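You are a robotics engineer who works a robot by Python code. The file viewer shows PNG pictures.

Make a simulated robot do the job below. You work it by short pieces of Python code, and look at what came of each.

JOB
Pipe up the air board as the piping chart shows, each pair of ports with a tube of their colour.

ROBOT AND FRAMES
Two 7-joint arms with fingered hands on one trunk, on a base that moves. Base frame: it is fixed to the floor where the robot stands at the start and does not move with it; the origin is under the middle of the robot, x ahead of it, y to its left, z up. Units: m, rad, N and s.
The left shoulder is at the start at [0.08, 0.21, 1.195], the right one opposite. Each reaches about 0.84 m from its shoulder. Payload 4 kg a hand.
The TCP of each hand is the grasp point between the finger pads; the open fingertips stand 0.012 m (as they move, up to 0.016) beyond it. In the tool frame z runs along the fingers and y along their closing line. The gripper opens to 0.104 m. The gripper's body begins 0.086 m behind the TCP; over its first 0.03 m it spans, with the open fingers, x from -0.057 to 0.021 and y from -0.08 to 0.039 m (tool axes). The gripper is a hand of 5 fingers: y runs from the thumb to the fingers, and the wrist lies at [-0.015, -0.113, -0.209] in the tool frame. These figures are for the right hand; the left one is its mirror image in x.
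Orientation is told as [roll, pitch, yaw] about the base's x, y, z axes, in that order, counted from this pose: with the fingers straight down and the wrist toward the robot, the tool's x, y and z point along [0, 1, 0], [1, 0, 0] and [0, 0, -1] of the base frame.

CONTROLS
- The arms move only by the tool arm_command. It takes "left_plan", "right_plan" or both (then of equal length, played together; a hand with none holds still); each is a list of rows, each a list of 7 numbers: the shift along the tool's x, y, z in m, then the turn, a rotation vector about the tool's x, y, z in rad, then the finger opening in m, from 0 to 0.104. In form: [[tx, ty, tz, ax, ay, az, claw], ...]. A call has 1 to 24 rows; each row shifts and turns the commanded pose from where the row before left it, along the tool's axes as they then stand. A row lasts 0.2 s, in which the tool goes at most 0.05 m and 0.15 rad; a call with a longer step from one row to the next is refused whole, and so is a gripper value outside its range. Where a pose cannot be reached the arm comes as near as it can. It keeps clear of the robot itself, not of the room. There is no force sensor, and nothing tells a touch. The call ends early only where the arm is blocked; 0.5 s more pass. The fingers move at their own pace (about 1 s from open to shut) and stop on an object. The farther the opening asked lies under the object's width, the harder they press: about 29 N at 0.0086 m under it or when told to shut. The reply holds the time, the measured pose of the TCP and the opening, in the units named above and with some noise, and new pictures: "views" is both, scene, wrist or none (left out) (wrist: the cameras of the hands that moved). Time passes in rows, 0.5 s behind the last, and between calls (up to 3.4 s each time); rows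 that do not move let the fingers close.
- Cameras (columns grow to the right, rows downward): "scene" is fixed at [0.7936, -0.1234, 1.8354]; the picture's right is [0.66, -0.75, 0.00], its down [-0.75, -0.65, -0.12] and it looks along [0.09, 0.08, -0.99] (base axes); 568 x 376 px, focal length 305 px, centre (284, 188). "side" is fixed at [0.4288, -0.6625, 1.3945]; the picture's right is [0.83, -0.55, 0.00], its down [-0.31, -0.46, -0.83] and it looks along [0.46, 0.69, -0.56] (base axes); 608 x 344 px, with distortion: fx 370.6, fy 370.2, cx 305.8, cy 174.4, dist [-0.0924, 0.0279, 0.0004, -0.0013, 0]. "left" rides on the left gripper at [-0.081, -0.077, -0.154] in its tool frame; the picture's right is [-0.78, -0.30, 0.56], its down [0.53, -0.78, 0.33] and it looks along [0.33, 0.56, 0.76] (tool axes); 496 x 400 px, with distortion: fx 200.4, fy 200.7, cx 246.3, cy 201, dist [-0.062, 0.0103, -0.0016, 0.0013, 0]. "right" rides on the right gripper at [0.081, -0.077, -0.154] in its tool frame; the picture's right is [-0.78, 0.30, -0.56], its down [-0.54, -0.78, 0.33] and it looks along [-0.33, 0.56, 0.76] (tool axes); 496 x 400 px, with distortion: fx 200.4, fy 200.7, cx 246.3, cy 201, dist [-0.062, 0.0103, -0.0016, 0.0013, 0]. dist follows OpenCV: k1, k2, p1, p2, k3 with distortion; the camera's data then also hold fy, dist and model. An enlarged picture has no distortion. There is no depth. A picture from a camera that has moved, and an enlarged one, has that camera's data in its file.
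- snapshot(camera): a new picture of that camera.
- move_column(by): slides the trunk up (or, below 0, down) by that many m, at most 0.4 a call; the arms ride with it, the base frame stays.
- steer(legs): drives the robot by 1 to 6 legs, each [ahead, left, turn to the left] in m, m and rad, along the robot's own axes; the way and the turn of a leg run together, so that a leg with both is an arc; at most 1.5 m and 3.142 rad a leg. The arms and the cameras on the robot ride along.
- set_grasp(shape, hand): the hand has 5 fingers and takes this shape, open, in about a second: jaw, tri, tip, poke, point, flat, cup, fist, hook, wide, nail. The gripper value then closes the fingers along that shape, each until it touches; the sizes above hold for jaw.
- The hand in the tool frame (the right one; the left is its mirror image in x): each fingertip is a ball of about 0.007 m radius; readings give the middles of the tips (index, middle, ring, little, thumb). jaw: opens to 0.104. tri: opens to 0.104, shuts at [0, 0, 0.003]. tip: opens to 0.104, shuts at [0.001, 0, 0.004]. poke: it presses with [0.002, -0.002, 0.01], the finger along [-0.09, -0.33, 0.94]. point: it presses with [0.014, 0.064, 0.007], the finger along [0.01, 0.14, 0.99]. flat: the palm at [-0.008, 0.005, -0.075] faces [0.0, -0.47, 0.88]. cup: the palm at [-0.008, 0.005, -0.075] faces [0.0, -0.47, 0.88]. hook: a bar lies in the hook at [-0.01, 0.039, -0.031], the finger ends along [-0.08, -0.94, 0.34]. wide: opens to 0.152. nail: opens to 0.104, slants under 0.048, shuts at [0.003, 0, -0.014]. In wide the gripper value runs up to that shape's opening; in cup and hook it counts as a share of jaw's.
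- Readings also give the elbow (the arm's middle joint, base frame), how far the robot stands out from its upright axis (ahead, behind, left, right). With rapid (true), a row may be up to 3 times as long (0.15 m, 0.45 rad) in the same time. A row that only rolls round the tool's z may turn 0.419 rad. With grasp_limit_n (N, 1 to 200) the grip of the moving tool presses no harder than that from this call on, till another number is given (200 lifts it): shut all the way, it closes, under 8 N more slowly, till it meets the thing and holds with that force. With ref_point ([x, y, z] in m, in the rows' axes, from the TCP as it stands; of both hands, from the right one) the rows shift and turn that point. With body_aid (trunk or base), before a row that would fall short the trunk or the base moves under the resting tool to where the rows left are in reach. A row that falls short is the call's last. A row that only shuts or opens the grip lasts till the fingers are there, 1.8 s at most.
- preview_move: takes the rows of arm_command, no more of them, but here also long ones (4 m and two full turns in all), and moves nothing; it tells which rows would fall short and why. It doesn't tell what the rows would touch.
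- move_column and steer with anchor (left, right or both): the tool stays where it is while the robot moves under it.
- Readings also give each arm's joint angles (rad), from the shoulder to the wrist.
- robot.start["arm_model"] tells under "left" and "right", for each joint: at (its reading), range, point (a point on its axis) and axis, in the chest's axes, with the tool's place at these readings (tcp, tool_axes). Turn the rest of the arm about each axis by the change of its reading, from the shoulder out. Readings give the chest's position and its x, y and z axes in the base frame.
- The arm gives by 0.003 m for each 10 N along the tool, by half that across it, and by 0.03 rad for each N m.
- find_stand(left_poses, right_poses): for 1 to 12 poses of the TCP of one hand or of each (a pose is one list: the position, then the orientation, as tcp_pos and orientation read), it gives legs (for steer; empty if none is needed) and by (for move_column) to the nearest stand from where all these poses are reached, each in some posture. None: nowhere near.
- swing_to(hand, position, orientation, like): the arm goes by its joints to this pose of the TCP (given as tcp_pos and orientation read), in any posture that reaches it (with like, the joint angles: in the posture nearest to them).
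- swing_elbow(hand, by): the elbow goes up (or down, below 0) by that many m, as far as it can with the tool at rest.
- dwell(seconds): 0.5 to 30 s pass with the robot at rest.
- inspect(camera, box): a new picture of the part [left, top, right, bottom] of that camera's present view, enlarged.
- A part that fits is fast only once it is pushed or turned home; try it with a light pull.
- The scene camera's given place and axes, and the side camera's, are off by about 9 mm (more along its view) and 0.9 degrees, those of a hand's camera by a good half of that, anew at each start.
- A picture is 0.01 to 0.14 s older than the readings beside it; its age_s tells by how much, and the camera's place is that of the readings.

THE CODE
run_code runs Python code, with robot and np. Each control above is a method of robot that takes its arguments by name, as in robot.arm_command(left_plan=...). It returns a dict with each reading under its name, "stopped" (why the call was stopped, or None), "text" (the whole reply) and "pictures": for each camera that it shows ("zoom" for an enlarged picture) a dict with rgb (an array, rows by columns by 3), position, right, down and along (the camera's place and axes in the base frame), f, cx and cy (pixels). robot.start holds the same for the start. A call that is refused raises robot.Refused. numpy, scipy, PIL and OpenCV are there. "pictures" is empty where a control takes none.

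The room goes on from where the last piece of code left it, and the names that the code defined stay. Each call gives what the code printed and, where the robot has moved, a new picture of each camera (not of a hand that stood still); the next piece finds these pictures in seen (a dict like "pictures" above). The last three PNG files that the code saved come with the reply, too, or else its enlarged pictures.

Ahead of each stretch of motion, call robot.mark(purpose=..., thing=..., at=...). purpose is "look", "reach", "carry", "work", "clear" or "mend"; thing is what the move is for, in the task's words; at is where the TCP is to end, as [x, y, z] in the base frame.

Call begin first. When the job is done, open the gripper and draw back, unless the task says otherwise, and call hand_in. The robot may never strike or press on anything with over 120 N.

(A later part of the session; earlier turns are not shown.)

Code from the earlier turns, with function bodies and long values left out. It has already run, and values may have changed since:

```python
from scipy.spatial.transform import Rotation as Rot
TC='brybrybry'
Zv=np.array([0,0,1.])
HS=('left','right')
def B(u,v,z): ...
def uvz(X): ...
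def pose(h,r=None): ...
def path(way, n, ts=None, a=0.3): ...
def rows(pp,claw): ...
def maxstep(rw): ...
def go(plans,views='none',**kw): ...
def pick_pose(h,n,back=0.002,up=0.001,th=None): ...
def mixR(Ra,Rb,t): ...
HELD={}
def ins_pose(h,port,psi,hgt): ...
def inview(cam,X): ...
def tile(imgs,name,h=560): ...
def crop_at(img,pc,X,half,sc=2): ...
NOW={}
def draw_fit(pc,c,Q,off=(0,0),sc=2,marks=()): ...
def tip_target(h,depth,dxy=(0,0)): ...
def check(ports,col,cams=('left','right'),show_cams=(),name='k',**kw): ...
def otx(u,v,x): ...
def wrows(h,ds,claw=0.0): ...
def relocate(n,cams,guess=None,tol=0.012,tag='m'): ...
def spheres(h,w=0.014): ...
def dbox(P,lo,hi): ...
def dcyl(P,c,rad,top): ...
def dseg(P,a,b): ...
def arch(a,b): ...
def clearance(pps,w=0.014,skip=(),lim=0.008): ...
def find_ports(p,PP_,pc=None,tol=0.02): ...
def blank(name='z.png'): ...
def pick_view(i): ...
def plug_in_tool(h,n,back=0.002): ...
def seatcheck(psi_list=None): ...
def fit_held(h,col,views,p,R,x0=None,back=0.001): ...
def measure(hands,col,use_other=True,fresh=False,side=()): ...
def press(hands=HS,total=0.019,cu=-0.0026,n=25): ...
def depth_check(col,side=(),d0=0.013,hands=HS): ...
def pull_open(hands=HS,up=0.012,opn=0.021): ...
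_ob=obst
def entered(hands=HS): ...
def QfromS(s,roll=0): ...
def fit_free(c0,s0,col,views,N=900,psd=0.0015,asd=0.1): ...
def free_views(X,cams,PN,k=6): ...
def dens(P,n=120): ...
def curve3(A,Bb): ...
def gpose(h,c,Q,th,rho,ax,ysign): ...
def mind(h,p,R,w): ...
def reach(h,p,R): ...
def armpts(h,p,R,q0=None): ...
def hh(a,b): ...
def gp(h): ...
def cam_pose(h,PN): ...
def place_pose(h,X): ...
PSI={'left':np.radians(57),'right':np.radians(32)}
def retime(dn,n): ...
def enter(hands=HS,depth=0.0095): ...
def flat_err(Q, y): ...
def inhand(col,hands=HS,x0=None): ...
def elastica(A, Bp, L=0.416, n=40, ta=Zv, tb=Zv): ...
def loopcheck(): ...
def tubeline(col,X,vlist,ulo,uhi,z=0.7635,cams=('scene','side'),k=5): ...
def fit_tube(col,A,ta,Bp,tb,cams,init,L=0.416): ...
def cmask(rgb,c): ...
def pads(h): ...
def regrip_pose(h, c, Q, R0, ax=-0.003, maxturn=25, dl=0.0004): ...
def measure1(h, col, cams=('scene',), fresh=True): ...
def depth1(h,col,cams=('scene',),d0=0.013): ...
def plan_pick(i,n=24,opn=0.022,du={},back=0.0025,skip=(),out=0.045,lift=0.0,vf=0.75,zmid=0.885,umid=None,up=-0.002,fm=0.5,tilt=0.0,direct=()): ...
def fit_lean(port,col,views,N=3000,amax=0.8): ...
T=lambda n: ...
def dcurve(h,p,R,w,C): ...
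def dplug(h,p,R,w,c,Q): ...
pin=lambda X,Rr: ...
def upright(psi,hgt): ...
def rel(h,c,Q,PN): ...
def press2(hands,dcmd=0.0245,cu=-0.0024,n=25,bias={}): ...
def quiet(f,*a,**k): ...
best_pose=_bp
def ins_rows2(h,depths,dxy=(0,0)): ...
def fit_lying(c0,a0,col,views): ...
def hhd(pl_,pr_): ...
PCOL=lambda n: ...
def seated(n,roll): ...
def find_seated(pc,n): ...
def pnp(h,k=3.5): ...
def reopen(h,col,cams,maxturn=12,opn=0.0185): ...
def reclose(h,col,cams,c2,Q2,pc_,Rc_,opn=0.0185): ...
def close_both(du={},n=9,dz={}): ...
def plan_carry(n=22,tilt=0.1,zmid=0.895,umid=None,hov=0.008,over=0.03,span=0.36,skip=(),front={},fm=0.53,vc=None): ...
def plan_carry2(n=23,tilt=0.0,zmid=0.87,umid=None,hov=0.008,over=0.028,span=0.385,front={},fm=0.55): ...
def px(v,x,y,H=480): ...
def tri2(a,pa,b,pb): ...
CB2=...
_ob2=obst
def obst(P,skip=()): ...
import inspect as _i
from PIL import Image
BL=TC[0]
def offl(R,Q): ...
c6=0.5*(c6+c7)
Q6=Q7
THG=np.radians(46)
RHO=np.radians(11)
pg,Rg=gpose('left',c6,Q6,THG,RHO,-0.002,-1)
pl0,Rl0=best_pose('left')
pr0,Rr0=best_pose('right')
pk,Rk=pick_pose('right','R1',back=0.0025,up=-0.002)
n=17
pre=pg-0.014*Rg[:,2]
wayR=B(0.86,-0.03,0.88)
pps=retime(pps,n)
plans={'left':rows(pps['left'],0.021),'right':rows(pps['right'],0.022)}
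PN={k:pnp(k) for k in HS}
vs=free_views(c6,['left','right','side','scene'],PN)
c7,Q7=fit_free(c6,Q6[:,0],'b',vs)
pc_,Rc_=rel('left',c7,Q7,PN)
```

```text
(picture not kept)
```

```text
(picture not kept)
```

```python
c8=0.5*(c6+c7);s8=Q6[:,0]
pt=c8-0.002*s8-Rg@np.array([0,-0.0007,0.0036])
print(uvz(pc_),uvz(pt),np.degrees(Rot.from_matrix(Rg@Rc_.T).as_rotvec()))
pp=path([(pc_,Rc_),(pt-0.007*Rg[:,2],Rg),(pt,Rg)],3,a=0.3)
go({'left':rows(pp,0.021)})
PN={k:pnp(k) for k in ('left',)};vs=free_views(c6,['left','side'],PN)
c7,Q7=fit_free(c6,Q6[:,0],'b',vs[:1])
pc_,Rc_=rel('left',c7,Q7,PN);rel('left',c6,Q6,PN)
tile([crop_at(draw_fit(v,c7,Q7,sc=3),v,c7,0.04,3) for v in vs],'a.png',520);blank('b.png');blank()
```

```text
[0.9965 0.3079 0.8053] [0.9968 0.3074 0.7915] [ 0.1292  0.4169 -0.0828]
t 320.3 stopped None chest [0.4281, 0.069, 1.1945]
  left uvz [0.9944 0.3086 0.7985] ori [-0.012, 0.121, 0.752] w 0.0191 tips [-0.001, 0.0128, 0.0028] [-0.0005, -0.0179, 0.0034] elb [0.65 0.32 0.95]
  right uvz [ 0.8582 -0.0288  0.8813] ori [-0.278, -0.166, -0.501] w 0.0207 tips [-0.0004, 0.019, 0.0042] [-0.0001, -0.0198, 0.0035] elb [ 0.5  -0.04  0.89]
["left joints allow a turn about the tool's z of: [2.618, -0.873]"]
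left pnp 3 ports 5 plugs; shift [-1.2  1.  -1.2] rot [-0.8  0.2 -1.8] rms 0.59
centre [0.9949 0.3065 0.7872] stem dir [-0.622   0.3503 -0.7003] tip [0.9787 0.3157 0.769 ] roll -5 score [56, 54] offs [ 0. -0.]
plug-pinch axial,y,third [ 4.8 -0.7  6.5] s.y 0.003 theta 45.8 off flats -15.6
plug-pinch axial,y,third [ 5.  -0.4  6.5] s.y -0.004 theta 46.1 off flats -14.7
at 320 s; pictures: scene, left, side, a.png, b.png, z.png
```

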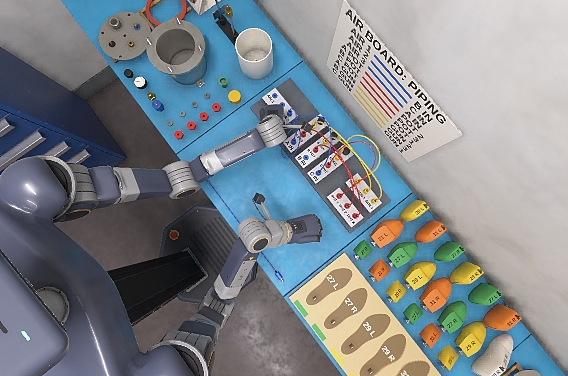

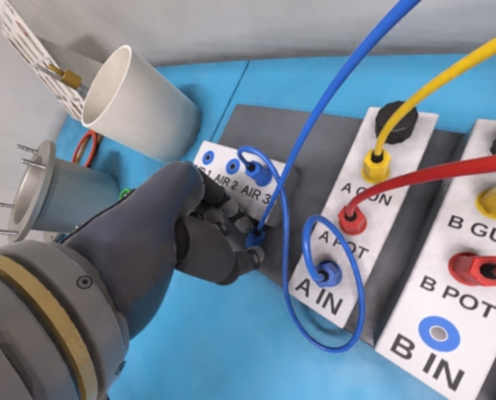

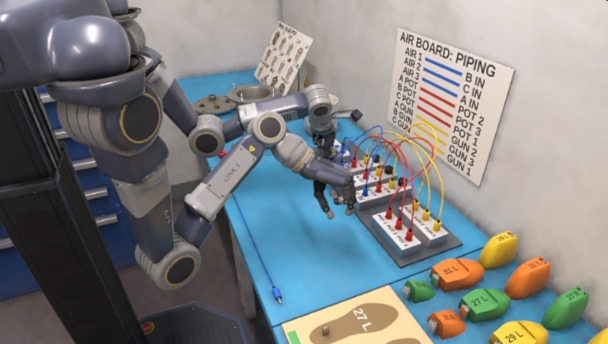

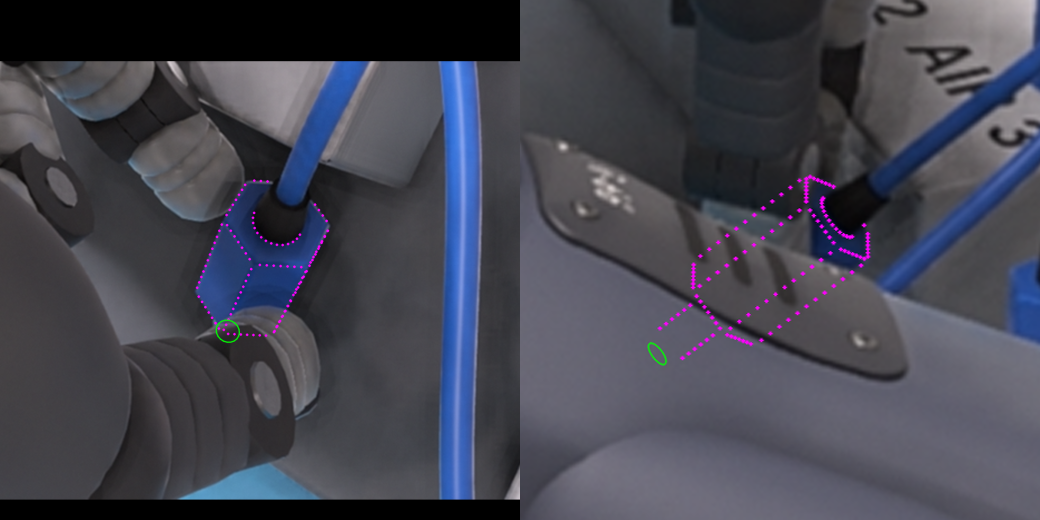

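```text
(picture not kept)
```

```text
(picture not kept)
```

```python
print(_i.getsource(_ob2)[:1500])
nm,C,rad=spheres('left',0.0116);P=np.array([uvz(x) for x in pc_+C@Rc_.T]);o=obst(P)
for n_,x,d in zip(nm[:6]+nm[11:17],np.r_[P[:6],P[11:17]],np.r_[(o['blkAIR']-rad)[:6],(o['blkAIR']-rad)[11:17]]): print(n_,x.round(4),round(d,4))
for th in (46,50,54):
  for rho in (-32,-26,-20,-12):
    p,R=gpose('left',c6,Q6,np.radians(th),np.radians(rho),-0.002,-1)
    nm,C,rad=spheres('left',0.021);P=np.array([uvz(x) for x in p+C@R.T]);o=obst(P)
    print(th,rho,offl(R,Q6),{k:(round(float((o[k]-rad).min()),4),nm[(o[k]-rad).argmin()]) for k in ('blkAIR','blkA','AIN','plate','tube6','tube4')},reach('left',p,R))
```

```text
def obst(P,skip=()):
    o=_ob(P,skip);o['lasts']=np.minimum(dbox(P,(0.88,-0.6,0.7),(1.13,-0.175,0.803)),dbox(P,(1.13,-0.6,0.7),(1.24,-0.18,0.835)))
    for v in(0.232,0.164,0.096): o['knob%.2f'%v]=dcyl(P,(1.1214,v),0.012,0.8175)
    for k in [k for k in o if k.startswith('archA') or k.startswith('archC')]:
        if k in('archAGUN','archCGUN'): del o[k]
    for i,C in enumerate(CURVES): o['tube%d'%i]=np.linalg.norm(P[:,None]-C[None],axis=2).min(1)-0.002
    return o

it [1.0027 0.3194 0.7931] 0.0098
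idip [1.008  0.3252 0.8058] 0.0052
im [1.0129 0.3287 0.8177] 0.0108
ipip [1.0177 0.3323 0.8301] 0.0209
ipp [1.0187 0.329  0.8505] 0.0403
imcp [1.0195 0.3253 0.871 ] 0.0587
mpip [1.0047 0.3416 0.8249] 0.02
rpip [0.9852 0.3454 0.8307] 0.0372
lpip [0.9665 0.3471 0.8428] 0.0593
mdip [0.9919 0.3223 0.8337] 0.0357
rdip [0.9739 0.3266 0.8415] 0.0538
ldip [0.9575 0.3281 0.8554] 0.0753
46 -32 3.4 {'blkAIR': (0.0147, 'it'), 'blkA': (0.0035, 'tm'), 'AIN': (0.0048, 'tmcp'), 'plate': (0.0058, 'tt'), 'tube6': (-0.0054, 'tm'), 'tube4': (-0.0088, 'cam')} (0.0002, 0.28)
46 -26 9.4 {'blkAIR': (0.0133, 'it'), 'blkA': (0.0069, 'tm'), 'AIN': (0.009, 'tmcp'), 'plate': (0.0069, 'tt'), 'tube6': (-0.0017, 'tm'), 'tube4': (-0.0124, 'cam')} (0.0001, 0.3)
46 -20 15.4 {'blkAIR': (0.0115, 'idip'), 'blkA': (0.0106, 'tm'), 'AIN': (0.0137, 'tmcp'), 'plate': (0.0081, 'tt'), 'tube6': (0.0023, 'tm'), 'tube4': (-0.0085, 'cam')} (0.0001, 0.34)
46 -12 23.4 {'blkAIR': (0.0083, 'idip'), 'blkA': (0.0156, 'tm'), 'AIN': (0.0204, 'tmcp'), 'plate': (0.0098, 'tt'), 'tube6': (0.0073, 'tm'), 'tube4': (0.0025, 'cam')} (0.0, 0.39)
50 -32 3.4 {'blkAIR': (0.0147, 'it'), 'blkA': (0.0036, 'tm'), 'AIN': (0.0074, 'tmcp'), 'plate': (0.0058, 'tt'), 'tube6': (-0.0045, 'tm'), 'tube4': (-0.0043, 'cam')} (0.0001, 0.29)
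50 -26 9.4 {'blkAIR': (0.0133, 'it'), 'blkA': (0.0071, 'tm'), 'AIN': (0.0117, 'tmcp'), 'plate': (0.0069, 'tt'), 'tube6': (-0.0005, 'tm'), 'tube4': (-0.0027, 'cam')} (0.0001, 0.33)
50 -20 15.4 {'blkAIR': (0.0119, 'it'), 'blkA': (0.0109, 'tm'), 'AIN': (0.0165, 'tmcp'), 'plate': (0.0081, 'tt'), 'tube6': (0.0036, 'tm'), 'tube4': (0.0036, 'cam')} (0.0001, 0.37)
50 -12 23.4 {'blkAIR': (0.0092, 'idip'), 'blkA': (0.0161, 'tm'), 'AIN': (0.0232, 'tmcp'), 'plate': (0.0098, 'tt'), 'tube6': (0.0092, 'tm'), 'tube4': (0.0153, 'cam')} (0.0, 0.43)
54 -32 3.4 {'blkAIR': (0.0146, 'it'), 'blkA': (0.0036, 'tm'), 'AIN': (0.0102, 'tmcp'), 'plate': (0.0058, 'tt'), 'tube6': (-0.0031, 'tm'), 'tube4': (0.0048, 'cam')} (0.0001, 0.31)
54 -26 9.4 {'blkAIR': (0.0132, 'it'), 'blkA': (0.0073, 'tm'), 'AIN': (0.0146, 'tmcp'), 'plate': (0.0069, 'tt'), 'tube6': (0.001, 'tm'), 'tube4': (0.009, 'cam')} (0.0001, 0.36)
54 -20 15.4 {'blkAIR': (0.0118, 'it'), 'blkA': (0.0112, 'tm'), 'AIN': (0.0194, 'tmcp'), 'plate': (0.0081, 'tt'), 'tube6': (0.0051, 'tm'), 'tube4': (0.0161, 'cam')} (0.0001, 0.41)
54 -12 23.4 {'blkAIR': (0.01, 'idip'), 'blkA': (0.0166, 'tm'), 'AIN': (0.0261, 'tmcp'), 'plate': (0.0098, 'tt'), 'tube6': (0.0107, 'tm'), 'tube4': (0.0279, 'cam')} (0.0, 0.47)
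at 320 s; pictures: none, as the robot has not moved
```

```python
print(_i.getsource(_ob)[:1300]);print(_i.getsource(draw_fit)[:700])
v=free_views(B(1.015,0.325,0.80),['left'],PN,k=4)[0]
def prj(v,X): d=np.atleast_2d(X)-np.array(v['position']);z=d@np.array(v['along']);return np.c_[v['cx']+v['f']*(d@np.array(v['right']))/z,v['cy']+v['f']*(d@np.array(v['down']))/z]
from PIL import ImageDraw
im=Image.fromarray(np.asarray(v['rgb']).astype(np.uint8)).resize((992,800));dr=ImageDraw.Draw(im);sc=992/np.asarray(v['rgb']).shape[1]
for u_,c_ in ((1.01,'red'),(1.015,'yellow'),(1.02,'lime'),(1.025,'cyan')):
    q=prj(v,[B(u_,0.295,0.7985),B(u_,0.37,0.7985)])*sc;dr.line(q.ravel().tolist(),fill=c_,width=1)
for n_,x,r_ in zip(nm,pc_+spheres('left',0.0116)[1]@Rc_.T,rad):
    if n_ in('it','idip','im','ipip','mpip'):
        q=prj(v,x)[0]*sc;rr=r_*v['f']/((x-np.array(v['position']))@np.array(v['along']))*sc;dr.ellipse([q[0]-rr,q[1]-rr,q[0]+rr,q[1]+rr],outline='magenta')
im.save('a.png');blank('b.png');blank()
```

```text
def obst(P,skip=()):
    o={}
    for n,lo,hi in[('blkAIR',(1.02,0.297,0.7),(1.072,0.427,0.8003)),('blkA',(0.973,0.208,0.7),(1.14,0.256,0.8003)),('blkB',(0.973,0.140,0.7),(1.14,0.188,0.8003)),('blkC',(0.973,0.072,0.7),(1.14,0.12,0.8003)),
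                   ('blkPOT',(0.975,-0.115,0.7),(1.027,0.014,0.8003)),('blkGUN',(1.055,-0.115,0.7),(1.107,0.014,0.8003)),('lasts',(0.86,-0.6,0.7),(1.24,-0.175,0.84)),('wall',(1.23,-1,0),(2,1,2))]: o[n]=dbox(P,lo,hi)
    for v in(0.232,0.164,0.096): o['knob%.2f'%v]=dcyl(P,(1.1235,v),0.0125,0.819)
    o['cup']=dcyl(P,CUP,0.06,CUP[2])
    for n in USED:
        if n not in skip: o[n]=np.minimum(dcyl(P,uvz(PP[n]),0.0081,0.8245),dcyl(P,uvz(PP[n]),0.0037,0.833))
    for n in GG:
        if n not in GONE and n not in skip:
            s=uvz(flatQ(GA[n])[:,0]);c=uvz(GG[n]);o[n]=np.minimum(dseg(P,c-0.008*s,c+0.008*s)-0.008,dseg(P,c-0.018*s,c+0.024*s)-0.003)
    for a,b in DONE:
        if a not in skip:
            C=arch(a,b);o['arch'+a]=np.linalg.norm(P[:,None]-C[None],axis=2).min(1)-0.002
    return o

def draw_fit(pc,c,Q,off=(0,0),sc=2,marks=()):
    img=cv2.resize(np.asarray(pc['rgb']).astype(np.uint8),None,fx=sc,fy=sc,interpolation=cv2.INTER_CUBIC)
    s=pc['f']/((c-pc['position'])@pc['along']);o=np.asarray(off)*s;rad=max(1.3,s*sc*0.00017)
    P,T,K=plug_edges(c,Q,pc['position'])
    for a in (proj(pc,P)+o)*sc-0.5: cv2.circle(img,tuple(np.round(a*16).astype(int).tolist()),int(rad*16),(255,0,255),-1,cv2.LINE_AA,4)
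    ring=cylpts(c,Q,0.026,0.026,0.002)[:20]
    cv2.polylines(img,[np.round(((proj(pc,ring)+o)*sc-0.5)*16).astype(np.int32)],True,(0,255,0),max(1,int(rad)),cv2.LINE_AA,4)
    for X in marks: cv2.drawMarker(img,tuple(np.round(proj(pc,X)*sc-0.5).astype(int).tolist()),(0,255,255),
at 320 s; pictures: a.png, b.png, z.png
```

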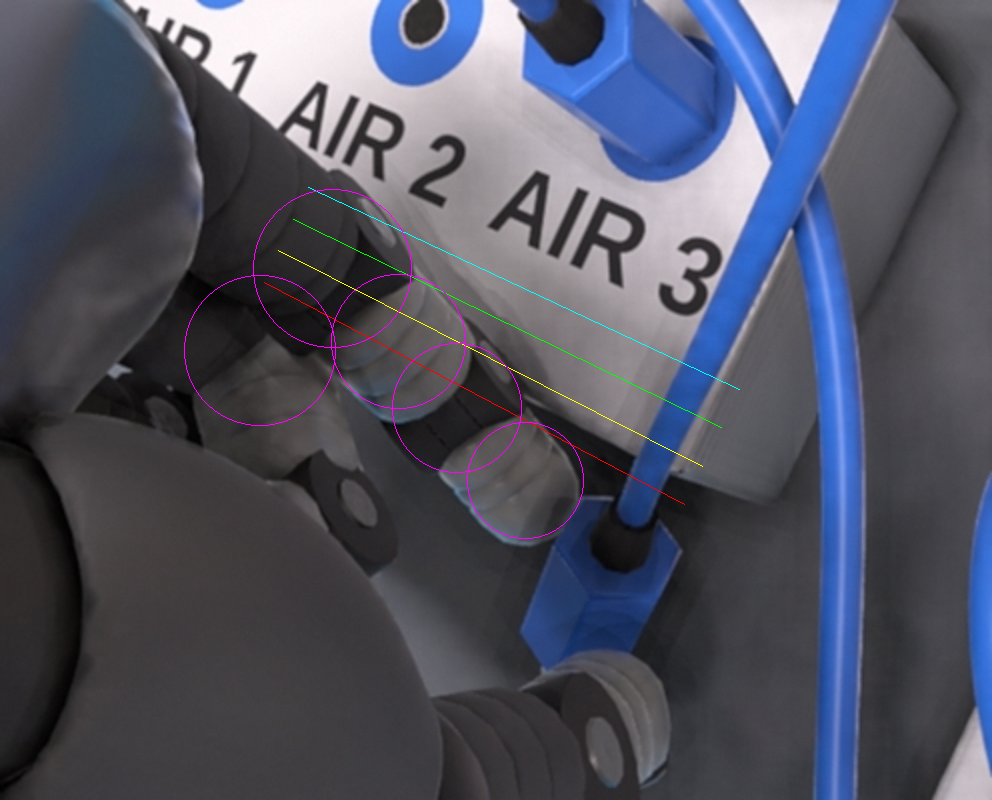

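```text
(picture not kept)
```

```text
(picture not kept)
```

```python
_ob3=obst
def obst(P,skip=()):
    o=_ob3(P,skip);o['blkAIR']=dbox(P,(1.013,0.297,0.7),(1.072,0.427,0.8003));return o
THG=np.radians(52);RHO=np.radians(-23)
p2,R2=gpose('left',c6,Q6,THG,RHO,-0.002,-1);p2=c6-0.002*Q6[:,0]-R2@np.array([0,-0.0007,0.0036])
way=[(pt,Rg),(pt-0.011*Rg[:,2],mixR(Rg,R2,0.12)),(p2-0.009*R2[:,2],mixR(Rg,R2,0.8)),(p2-0.002*R2[:,2],R2)]
pp=retime({'left':path(way,120,ts=[0,0.25,0.72,1],a=0.15)},7)['left']
for a in pp: print(uvz(a[0]),mind('left',*a,0.021),dplug('left',*a,0.021,c6,Q6),dcurve('left',*a,0.021,CB2),hhd(a,pose('right')))
pl=rows(pp,0.021);print(maxstep(pl),mind('left',p2,R2,0.021),offl(R2,Q6))
print(robot.preview_move(left_plan=pl)['text'][:100])
```

```text
[0.9968 0.3074 0.7915] ((-0.0068, 'blkAIR', 'idip'), (0.02, 'tube6', 'imcp')) (0.0016, 'tt') (0.0141, 'tt') (0.112, 'wrist', 'cam')
[0.9974 0.3083 0.7979] ((-0.0036, 'blkAIR', 'idip'), (0.0208, 'tube6', 'tip')) (0.0024, 'tt') (0.0112, 'tt') (0.11, 'wrist', 'cam')
[0.9976 0.3087 0.8024] ((-0.0016, 'blkAIR', 'it'), (0.0207, 'tube6', 'tip')) (0.0029, 'tt') (0.01, 'tt') (0.101, 'wrist', 'cam')
[0.9963 0.3071 0.8021] ((0.0006, 'blkAIR', 'it'), (0.0171, 'tube6', 'tip')) (0.0036, 'tt') (0.0107, 'tt') (0.08, 'wrist', 'cam')
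[0.9947 0.305  0.8015] ((0.0036, 'blkAIR', 'it'), (0.0132, 'tube6', 'tip')) (0.0045, 'tt') (0.012, 'tt') (0.06, 'wrist', 'cam')
[0.9937 0.3038 0.8006] ((0.006, 'blkAIR', 'it'), (0.0096, 'tube6', 'tip')) (0.004, 'tt') (0.0127, 'tt') (0.051, 'wrist', 'cam')
[0.9943 0.3044 0.7973] ((0.0064, 'blkAIR', 'it'), (0.0072, 'tube6', 'tm')) (0.0012, 'tt') (0.0127, 'tt') (0.051, 'wrist', 'cam')
[0.9952 0.3055 0.794 ] ((0.0059, 'blkAIR', 'it'), (0.0037, 'tube6', 'tm')) (0.0015, 'tt') (0.0133, 'tt') (0.053, 'wrist', 'cam')
(np.float64(0.006560841531563143), np.float64(0.14299999999993326)) ((0.0055, 'blkAIR', 'it'), (0.0026, 'tube6', 'tm')) 12.4
every row is in reach
left fingertips at the last pose, as now bent (base frame): [[1.042, 0.12, 0.7
at 320 s; pictures: scene, side
```

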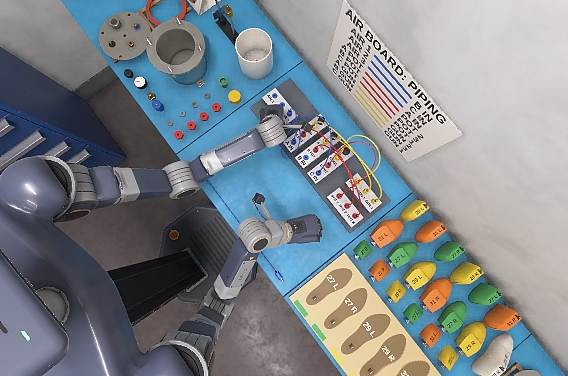

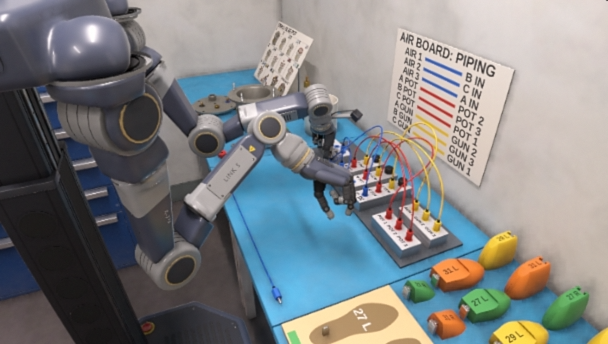

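```python
pr0,Rr0=pose('right')
n=9
pps=retime({'left':path(way,120,ts=[0,0.25,0.72,1],a=0.15),'right':path([(pr0,Rr0),(pk+0.045*Zv,Rk)],120,a=0.3)},n)
plans={'left':rows(pps['left'],0.0215),'right':rows(pps['right'],0.022)}
print([np.round(maxstep(p),3) for p in plans.values()],[hhd(a,b)[0] for a,b in zip(pps['left'],pps['right'])])
clearance({'right':pps['right']},0.022)
t=robot.preview_move(left_plan=plans['left'],right_plan=plans['right'])['text'];print(t[:200])
if t.startswith('every row'):
    robot.mark(purpose='mend',thing='the loose blue plug for AIR 2',at=p2.tolist())
    go(plans)
    PN={k:pnp(k) for k in ('left',)};vs=free_views(c6,['left','side','scene'],PN)
    c7,Q7=fit_free(c6,Q6[:,0],'b',vs[:2])
    pc_,Rc_=rel('left',c7,Q7,PN);rel('left',c6,Q6,PN)
    tile([crop_at(draw_fit(v,c7,Q7,sc=3),v,c7,0.04,3) for v in vs],'a.png',520);blank('b.png');blank()
```

```text
[array([0.006, 0.13 ]), array([0.027, 0.092])] [0.112, 0.119, 0.133, 0.15, 0.162, 0.176, 0.191, 0.203, 0.215, 0.221]
 clear right {}
every row is in reach
left fingertips at the last pose, as now bent (base frame): [[1.042, 0.12, 0.794], [1.015, 0.1, 0.836], [0.997, 0.102, 0.841], [0.985, 0.104, 0.845], [1.031, 0.093, 0.786]]
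right
t 323.2 stopped None chest [0.432, 0.0685, 1.1948]
  left uvz [0.9966 0.3057 0.7935] ori [-0.139, -0.284, 1.155] w 0.0225 tips [-0.0001, 0.0178, 0.004] [-0.0005, -0.0179, 0.0034] elb [0.65 0.29 0.95]
  right uvz [ 0.6873 -0.0883  0.812 ] ori [-0.866, 0.0, -0.196] w 0.0207 tips [-0.0004, 0.019, 0.0042] [-0.0001, -0.0198, 0.0035] elb [ 0.41 -0.19  0.93]
["left joints allow a turn about the tool's z of: [4.014, -0.873]", "right joints allow a turn about the tool's z of: [0.873, -1.396]"]
left pnp 1 ports 5 plugs; shift [-1.9  0.3  1.3] rot [-0.9 -0.  -1.5] rms 0.61
centre [0.995  0.306  0.7879] stem dir [-0.6149  0.3638 -0.6997] tip [0.979  0.3155 0.7697] roll -4 score [64, 64] offs [ 0.1  0.1  0.1 -0.1]
plug-pinch axial,y,third [ 2.1 -1.   0.6] s.y 0.015 theta 51.0 off flats 11.3
plug-pinch axial,y,third [ 3.  -0.5  1.2] s.y -0.003 theta 51.7 off flats 12.7
at 323 s; pictures: scene, right, left, side, a.png, b.png, z.png
```

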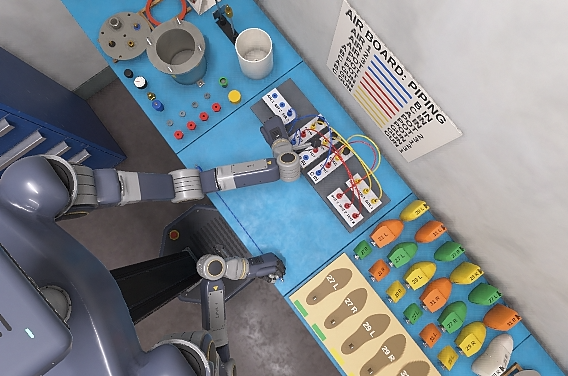

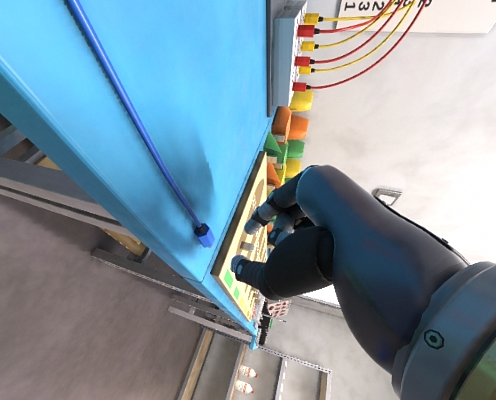

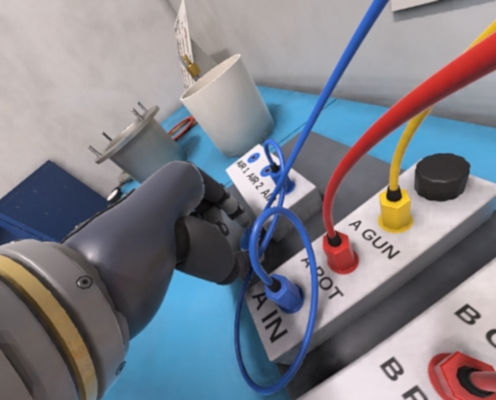

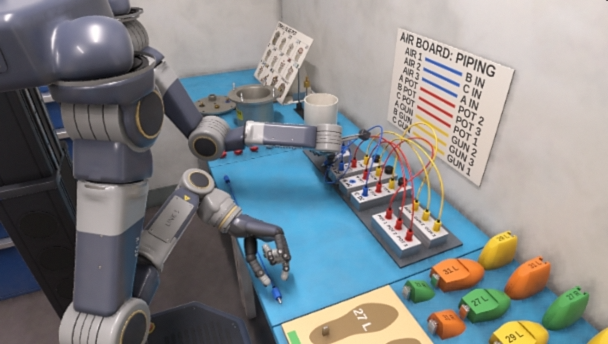

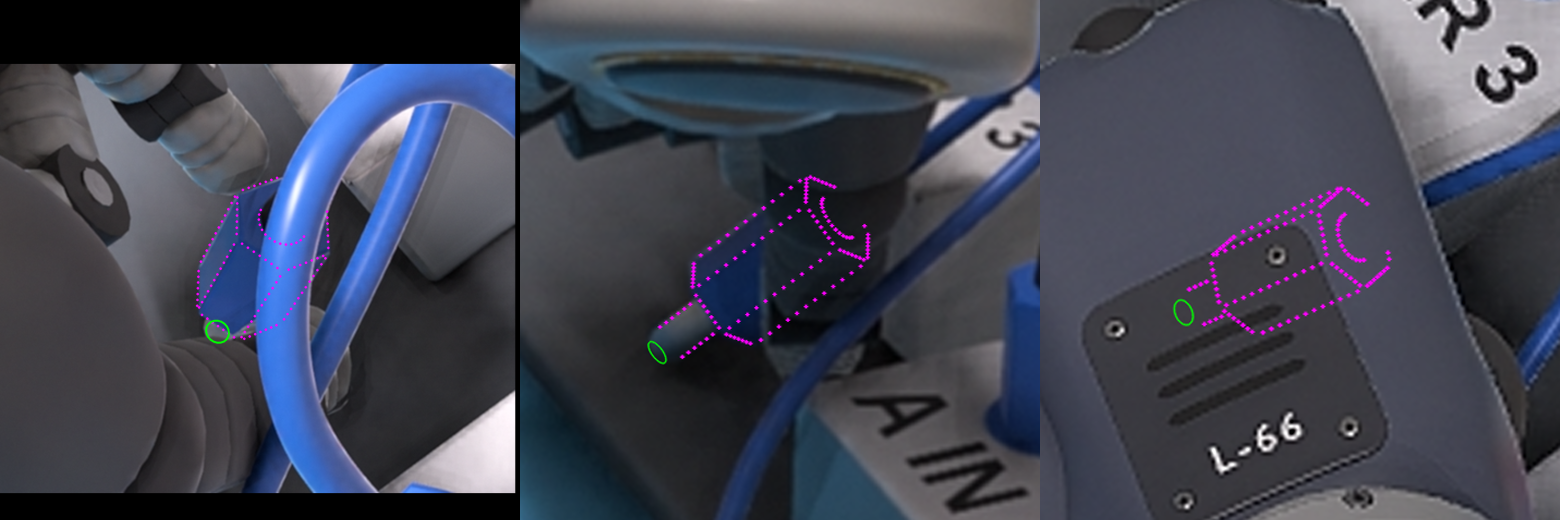

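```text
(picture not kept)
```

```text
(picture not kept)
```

```python
s=Q6[:,0];y=Rc_[:,1];t3=np.cross(s,y)
d=0.0012*t3-0.0006*y
go({'left':[list(np.r_[Rc_.T@d,0,0,0,0.0215]),[0,0,0,0,0,0,0.0],[0,0,0,0,0,0,0.0]]},grasp_limit_n=10)
TH0=np.radians(40);TH=np.radians(51.5)
measure1('left','b',cams=('side',))
```

```text
t 324.9 stopped None chest [0.4321, 0.0685, 1.1948]
  left uvz [0.995  0.3043 0.7921] ori [-0.139, -0.284, 1.155] w 0.0122 tips [-0.0014, 0.0107, 0.0036] [0.001, -0.0133, 0.0023] elb [0.65 0.29 0.95]
  right uvz [ 0.6874 -0.0882  0.812 ] ori [-0.866, 0.0, -0.196] w 0.0207 tips [-0.0004, 0.019, 0.0042] [-0.0001, -0.0198, 0.0035] elb [ 0.41 -0.19  0.93]
["left joints allow a turn about the tool's z of: [4.014, -0.873]"]
left pnp 1 ports 5 plugs; shift [-2.2  0.4  1.1] rot [-0.6 -0.1 -2. ] rms 0.74
left shift mm [ 0.8 -0.3 -0.7] roll,pitch,yaw deg [27.6 -1.4 -0.3] offs [ 0.4 -0.3] score [57.8, 57.0, 56.9]
  == left AIR2 tip-port mm (u,v,z) [-74.7 -46.7 -30.7] lean deg [-34.9  19.7]
left gap 0.0242 plug beyond index/thumb (mm) [-1.5  1. ] axial [2.9 1.9]
at 325 s; pictures: scene, left, side, m_left.png, z.png
```

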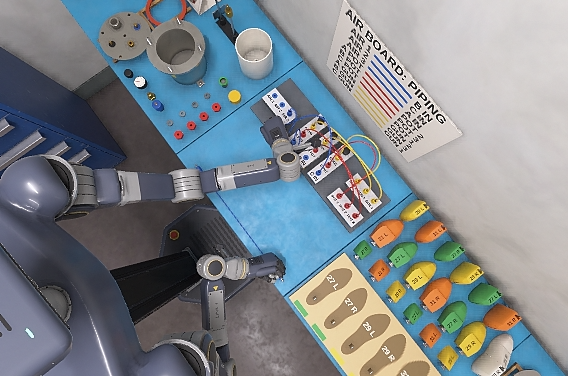

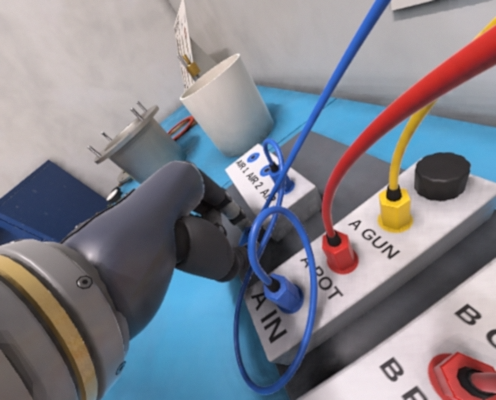

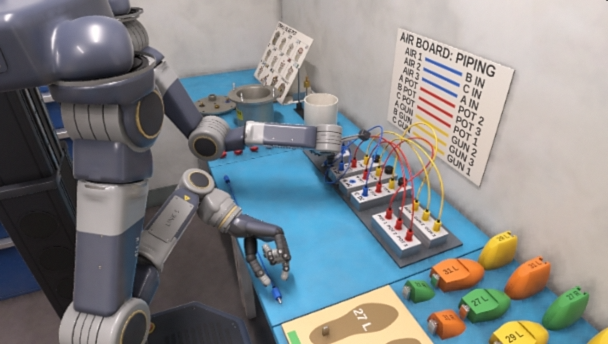

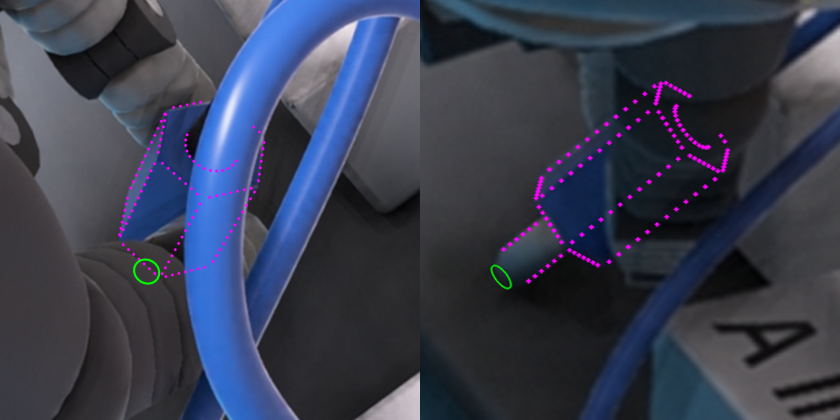

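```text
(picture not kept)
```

```python
for psi in (10,20,30,40,50,60):
    for hg in (0.008,-0.014):
        p,R=ins_pose('left','AIR2',np.radians(psi),hg);nm,C,rad=spheres('left',0.014);P=np.array([uvz(x) for x in p+C@R.T]);o=obst(P)
        if hg<0: print(psi,{k:(round(float((o[k]-rad).min()),4),nm[(o[k]-rad).argmin()]) for k in ('blkAIR','AIR3','cup','tube6','tube4')},'others',sorted([(round(float(d),4),n_) for d,n_ in zip(o['blkAIR']-rad,nm) if n_ not in('it','tt')])[:2],reach('left',p,R),round(np.degrees(Rot.from_matrix(R@NOW['left']['R'].T).magnitude())))
```

```text
10 {'blkAIR': (0.0023, 'lpip'), 'AIR3': (0.0249, 'tt'), 'cup': (0.0273, 'palm2'), 'tube6': (0.0347, 'tt'), 'tube4': (0.1183, 'tt')} others [(0.0023, 'lpip'), (0.0075, 'rpip')] (0.0003, 0.86) 84
20 {'blkAIR': (0.0022, 'lpip'), 'AIR3': (0.0227, 'tt'), 'cup': (0.0385, 'lmcp'), 'tube6': (0.0327, 'tt'), 'tube4': (0.1162, 'tt')} others [(0.0022, 'lpip'), (0.0075, 'rpip')] (0.0003, 1.04) 76
30 {'blkAIR': (0.0022, 'lpip'), 'AIR3': (0.0205, 'tt'), 'cup': (0.0495, 'lmcp'), 'tube6': (0.0307, 'tt'), 'tube4': (0.1142, 'tt')} others [(0.0022, 'lpip'), (0.0075, 'rpip')] (0.0003, 1.18) 69
40 {'blkAIR': (0.0022, 'lpip'), 'AIR3': (0.0184, 'tt'), 'cup': (0.0635, 'lmcp'), 'tube6': (0.0288, 'tt'), 'tube4': (0.1124, 'tt')} others [(0.0022, 'lpip'), (0.0075, 'rpip')] (0.0003, 1.26) 62
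50 {'blkAIR': (0.0031, 'lpip'), 'AIR3': (0.0165, 'tt'), 'cup': (0.0764, 'mmcp'), 'tube6': (0.0271, 'tt'), 'tube4': (0.1109, 'tt')} others [(0.0031, 'lpip'), (0.0075, 'rpip')] (0.0002, 1.22) 55
60 {'blkAIR': (0.0057, 'tt'), 'AIR3': (0.0149, 'tt'), 'cup': (0.0871, 'mmcp'), 'tube6': (0.0257, 'tt'), 'tube4': (0.1095, 'tip')} others [(0.0075, 'rpip'), (0.0077, 'lpip')] (0.0001, 1.21) 50
at 325 s; pictures: none, as the robot has not moved
```

```python
PSI['left']=np.radians(57);N=NOW['left'];pe,Re=ins_pose('left','AIR2',PSI['left'],0.008)
p0,R0=N['p'],N['R']
pp=retime({'left':path([(p0,R0),(p0+B(-0.002,0.006,0.022),mixR(R0,Re,0.2)),(B(1.012,0.345,0.846),mixR(R0,Re,0.65)),(pe+B(-0.004,0,0.007),mixR(R0,Re,0.97)),(pe,Re)],120,ts=[0,0.22,0.55,0.85,1],a=0.2)},12)['left']
ch,Qh=HELD['left'][:2]
for a in pp:
    tp=uvz(a[0]+a[1]@(ch+0.026*Qh[:,0]));print(tp.round(3),round(float(obst(tp[None])['blkAIR'][0]),4),mind('left',*a,0.014))
pl=rows(pp,0.0);print(maxstep(pl))
t=robot.preview_move(left_plan=pl)['text'];print(t[:40])
```

```text
[0.979 0.315 0.77 ] 0.0345 ((0.0062, 'blkAIR', 'it'), (0.0047, 'tube6', 'tm'))
[0.978 0.315 0.773] 0.0348 ((0.0068, 'blkAIR', 'it'), (0.0082, 'tube6', 'tm'))
[0.978 0.317 0.78 ] 0.0346 ((0.0078, 'blkAIR', 'it'), (0.0158, 'tube6', 'tip'))
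[0.98  0.32  0.788] 0.033 ((0.0119, 'blkAIR', 'it'), (0.0231, 'tube6', 'tip'))
[0.984 0.325 0.798] 0.029 ((0.0186, 'blkAIR', 'it'), (0.0325, 'tube6', 'tt'))
[0.992 0.335 0.808] 0.0224 ((0.027, 'blkAIR', 'tt'), (0.0414, 'tube6', 'it'))
[1.002 0.344 0.815] 0.0188 ((0.0331, 'blkAIR', 'tt'), (0.0394, 'tube6', 'tt'))
[1.013 0.351 0.816] 0.0158 ((0.0317, 'AIR3', 'tt'), (0.0343, 'tube6', 'tt'))
[1.029 0.357 0.816] 0.0154 ((0.0256, 'AIR3', 'tt'), (0.0277, 'tube6', 'tt'))
[1.043 0.362 0.815] 0.0152 ((0.023, 'AIR3', 'tt'), (0.0248, 'tube6', 'tt'))
[1.05  0.362 0.815] 0.0143 ((0.0219, 'AIR3', 'tt'), (0.0237, 'tube6', 'tt'))
[1.053 0.362 0.811] 0.0103 ((0.0193, 'AIR3', 'tt'), (0.0221, 'tube6', 'tt'))
[1.053 0.362 0.808] 0.008 ((0.0182, 'AIR3', 'tt'), (0.0217, 'tube6', 'tt'))
(np.float64(0.01685595227998288), np.float64(0.12518488507984837))
every row is in reach
left fingertips at
at 325 s; pictures: scene, side
```

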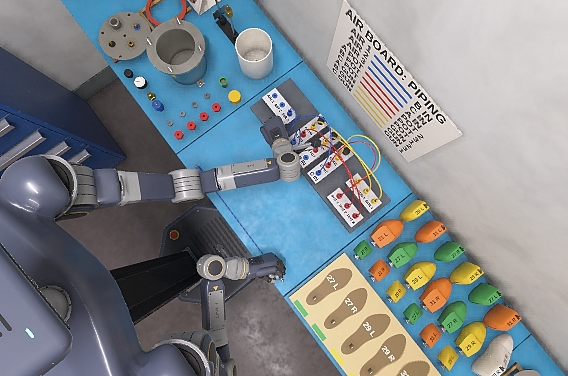

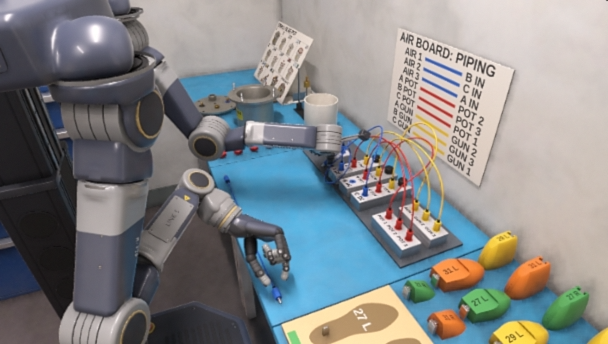

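```python
robot.mark(purpose='carry',thing='the blue plug to AIR 2',at=pe.tolist())
go({'left':pl},grasp_limit_n=10)
measure1('left','b',cams=('side','scene'))
```

```text
t 327.9 stopped None chest [0.4319, 0.0687, 1.1953]
  left uvz [1.0519 0.3634 0.8382] ori [-0.881, -0.015, 0.807] w 0.0123 tips [-0.0014, 0.0107, 0.0036] [-0.0007, -0.0125, 0.0018] elb [0.55 0.36 0.9 ]
  right uvz [ 0.6873 -0.0879  0.8121] ori [-0.866, 0.0, -0.196] w 0.0207 tips [-0.0004, 0.019, 0.0042] [-0.0001, -0.0198, 0.0035] elb [ 0.41 -0.19  0.93]
["left joints allow a turn about the tool's z of: [0.349, -2.793]"]
left pnp 0 ports 4 plugs; shift [-2.3  0.6  0.8] rot [-0.5  0.1 -0.8] rms 0.5
left shift mm [ 1.7 -0.1 -0.2] roll,pitch,yaw deg [27.7 -0.4 -0.9] offs [ 0.1  0.1  0.4 -0.1] score [132.0, 131.9, 131.9]
  == left AIR2 tip-port mm (u,v,z) [-0.   0.2  7.9] lean deg [-0.6  0.1]
left gap 0.0233 plug beyond index/thumb (mm) [-1.   0.8] axial [3.9 4.4]
at 328 s; pictures: scene, left, side, m_left.png, z.png
```

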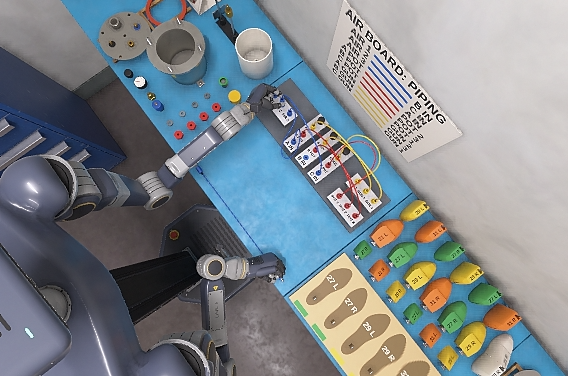

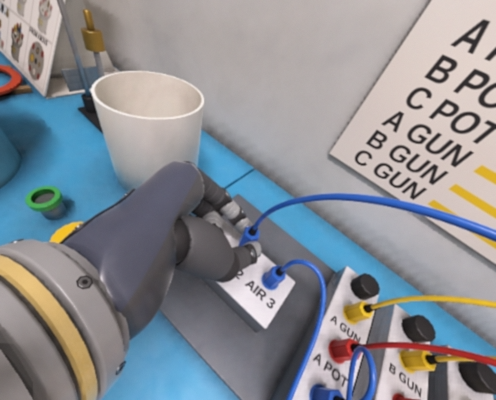

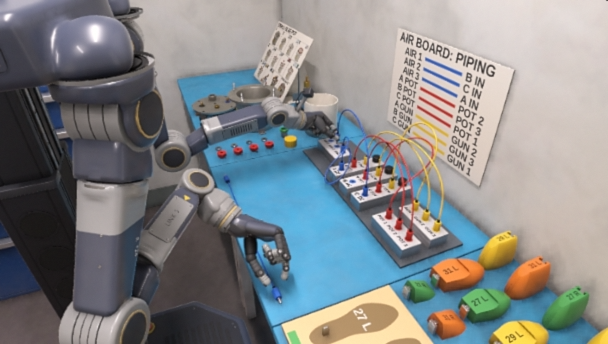

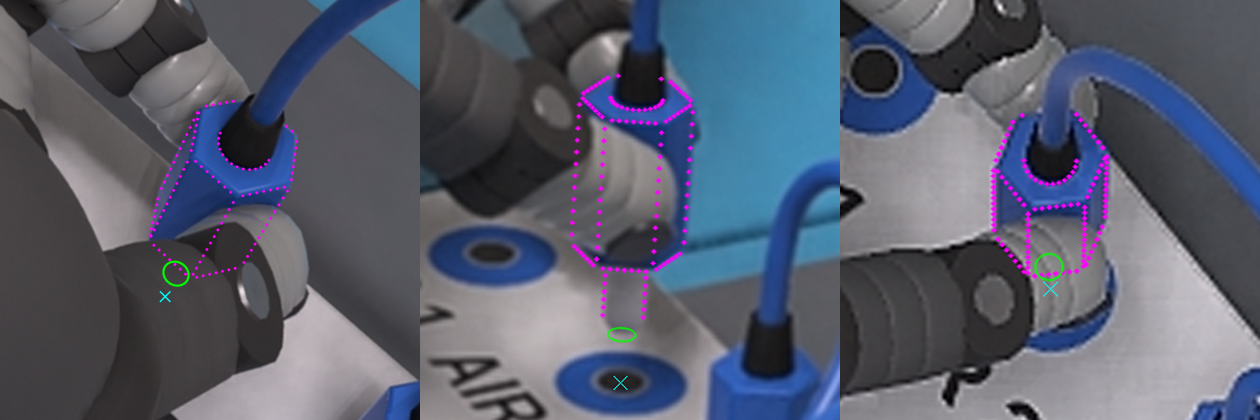

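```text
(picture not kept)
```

```python
robot.mark(purpose='work',thing='push the blue plug into AIR 2',at=tip_target('left',0.014)[0].tolist())
go({'left':ins_rows2('left',[-0.005,-0.002,0.001,0.0035,0.005,0.0058],(0,0))},grasp_limit_n=10)
measure1('left','b',cams=('side','scene'),fresh=False);ok=entered(('left',))
```

```text
t 329.3 stopped None chest [0.4317, 0.0687, 1.1953]
  left uvz [1.0525 0.3635 0.8259] ori [-0.89, -0.015, 0.806] w 0.0124 tips [-0.0014, 0.0107, 0.0036] [-0.0007, -0.0125, 0.0018] elb [0.55 0.36 0.9 ]
  right uvz [ 0.6873 -0.0879  0.8121] ori [-0.866, 0.0, -0.196] w 0.0207 tips [-0.0004, 0.019, 0.0042] [-0.0001, -0.0198, 0.0035] elb [ 0.41 -0.19  0.93]
["left joints allow a turn about the tool's z of: [0.349, -2.793]"]
left pnp 0 ports 4 plugs; shift [-2.3 -0.4  0.4] rot [-0.5  0.1 -1.1] rms 0.36
left shift mm [1.8 0.6 0.1] roll,pitch,yaw deg [26.8 -0.3  1.1] offs [ 0.1 -0.3  0.2  0.1] score [129.8, 129.7, 129.6]
  == left AIR2 tip-port mm (u,v,z) [ 0.9  1.1 -4.4] lean deg [0.9 1.6]
left gap 0.0233 plug beyond index/thumb (mm) [-0.6  1.2] axial [4.  4.6]
entered True
at 329 s; pictures: scene, left, side, m_left.png, z.png
```

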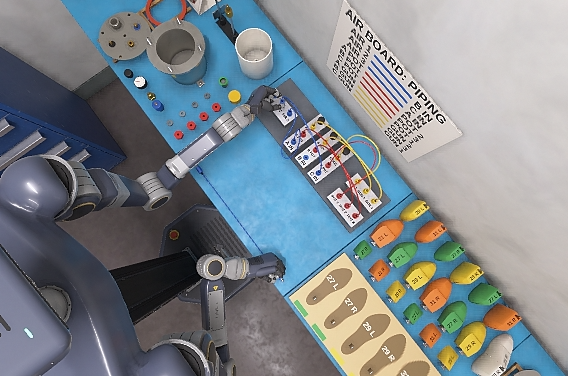

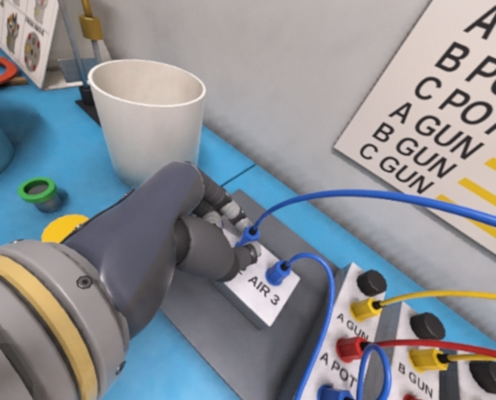

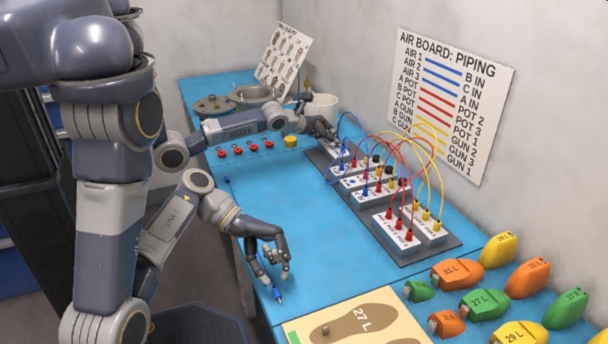

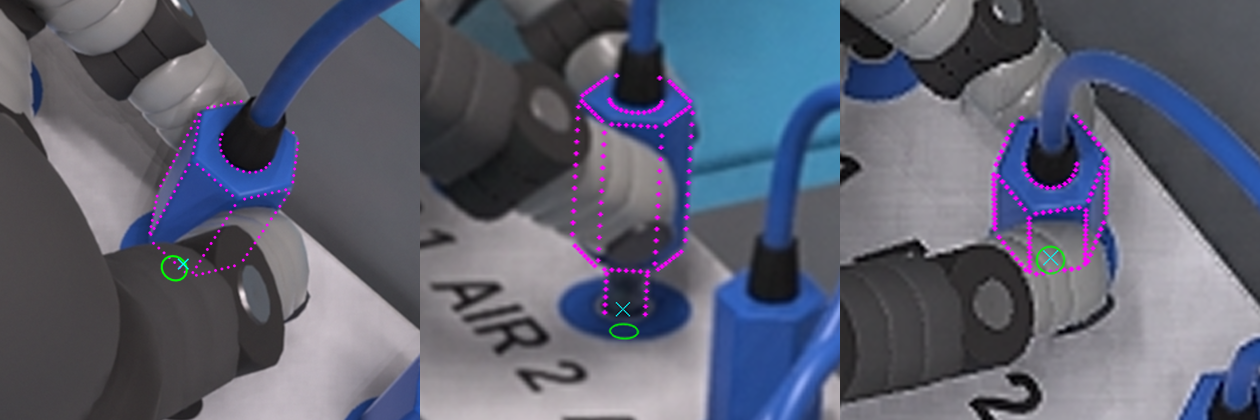

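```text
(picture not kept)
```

```python
N=NOW['left'];cw=N['tip']-0.026*N['s'];s=B(0.003,0.012,-1);s/=np.linalg.norm(s);N['s']=s;N['tip']=cw+0.026*s
press2(('left',),dcmd=0.0245,bias={'left':(0.0003,0.0002)})
depth1('left','b',('side','scene'))
```

```text
t 330.9 stopped None chest [0.4298, 0.0669, 1.196]
  left uvz [1.0516 0.3644 0.8143] ori [-0.911, -0.012, 0.806] w 0.0103 tips [-0.0011, 0.0111, 0.0035] [-0.0009, -0.0114, 0.0019] elb [0.54 0.36 0.9 ]
  right uvz [ 0.6865 -0.0886  0.8116] ori [-0.866, -0.002, -0.196] w 0.0207 tips [-0.0004, 0.019, 0.0042] [-0.0001, -0.0198, 0.0035] elb [ 0.41 -0.19  0.93]
["left joints allow a turn about the tool's z of: [0.349, -2.793]"]
left pnp 0 ports 4 plugs; shift [-2.2 -0.1  1.1] rot [-0.7  0.  -0.8] rms 0.42
  ## AIR2 off mm [0.1 0.3] depth 14.7 lean [0.3 0.1] roll 32 offs [-0.1 -0.  -0.1 -0.   0.2 -0.1] score [127, 123] alt depth 15.0
at 331 s; pictures: scene, left, side, d_left.png, z.png
```

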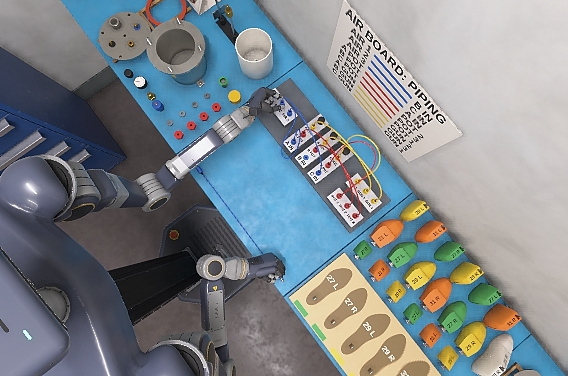

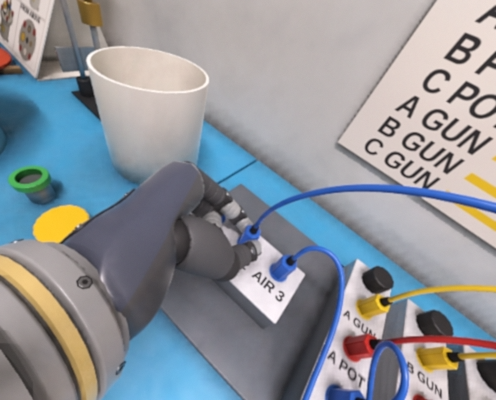

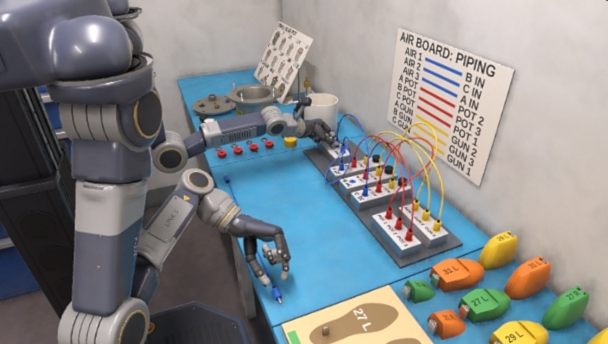

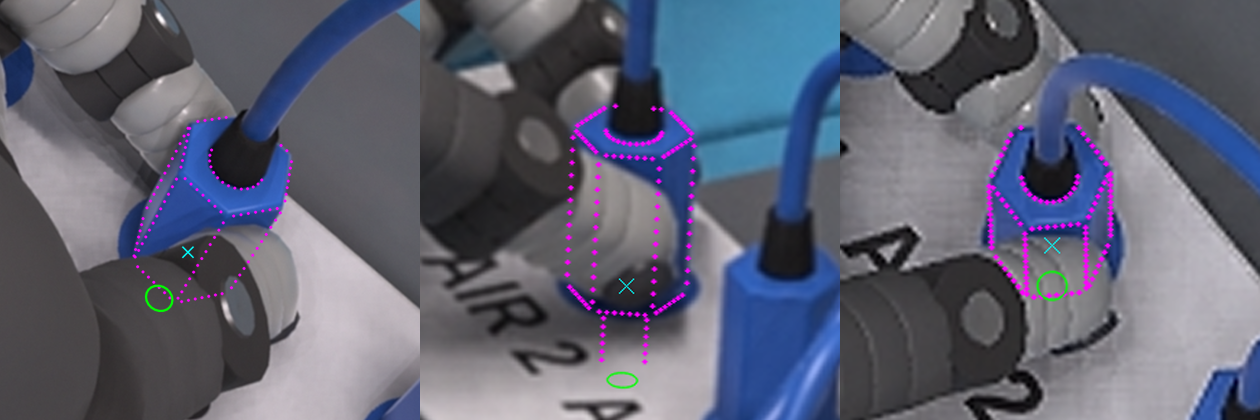

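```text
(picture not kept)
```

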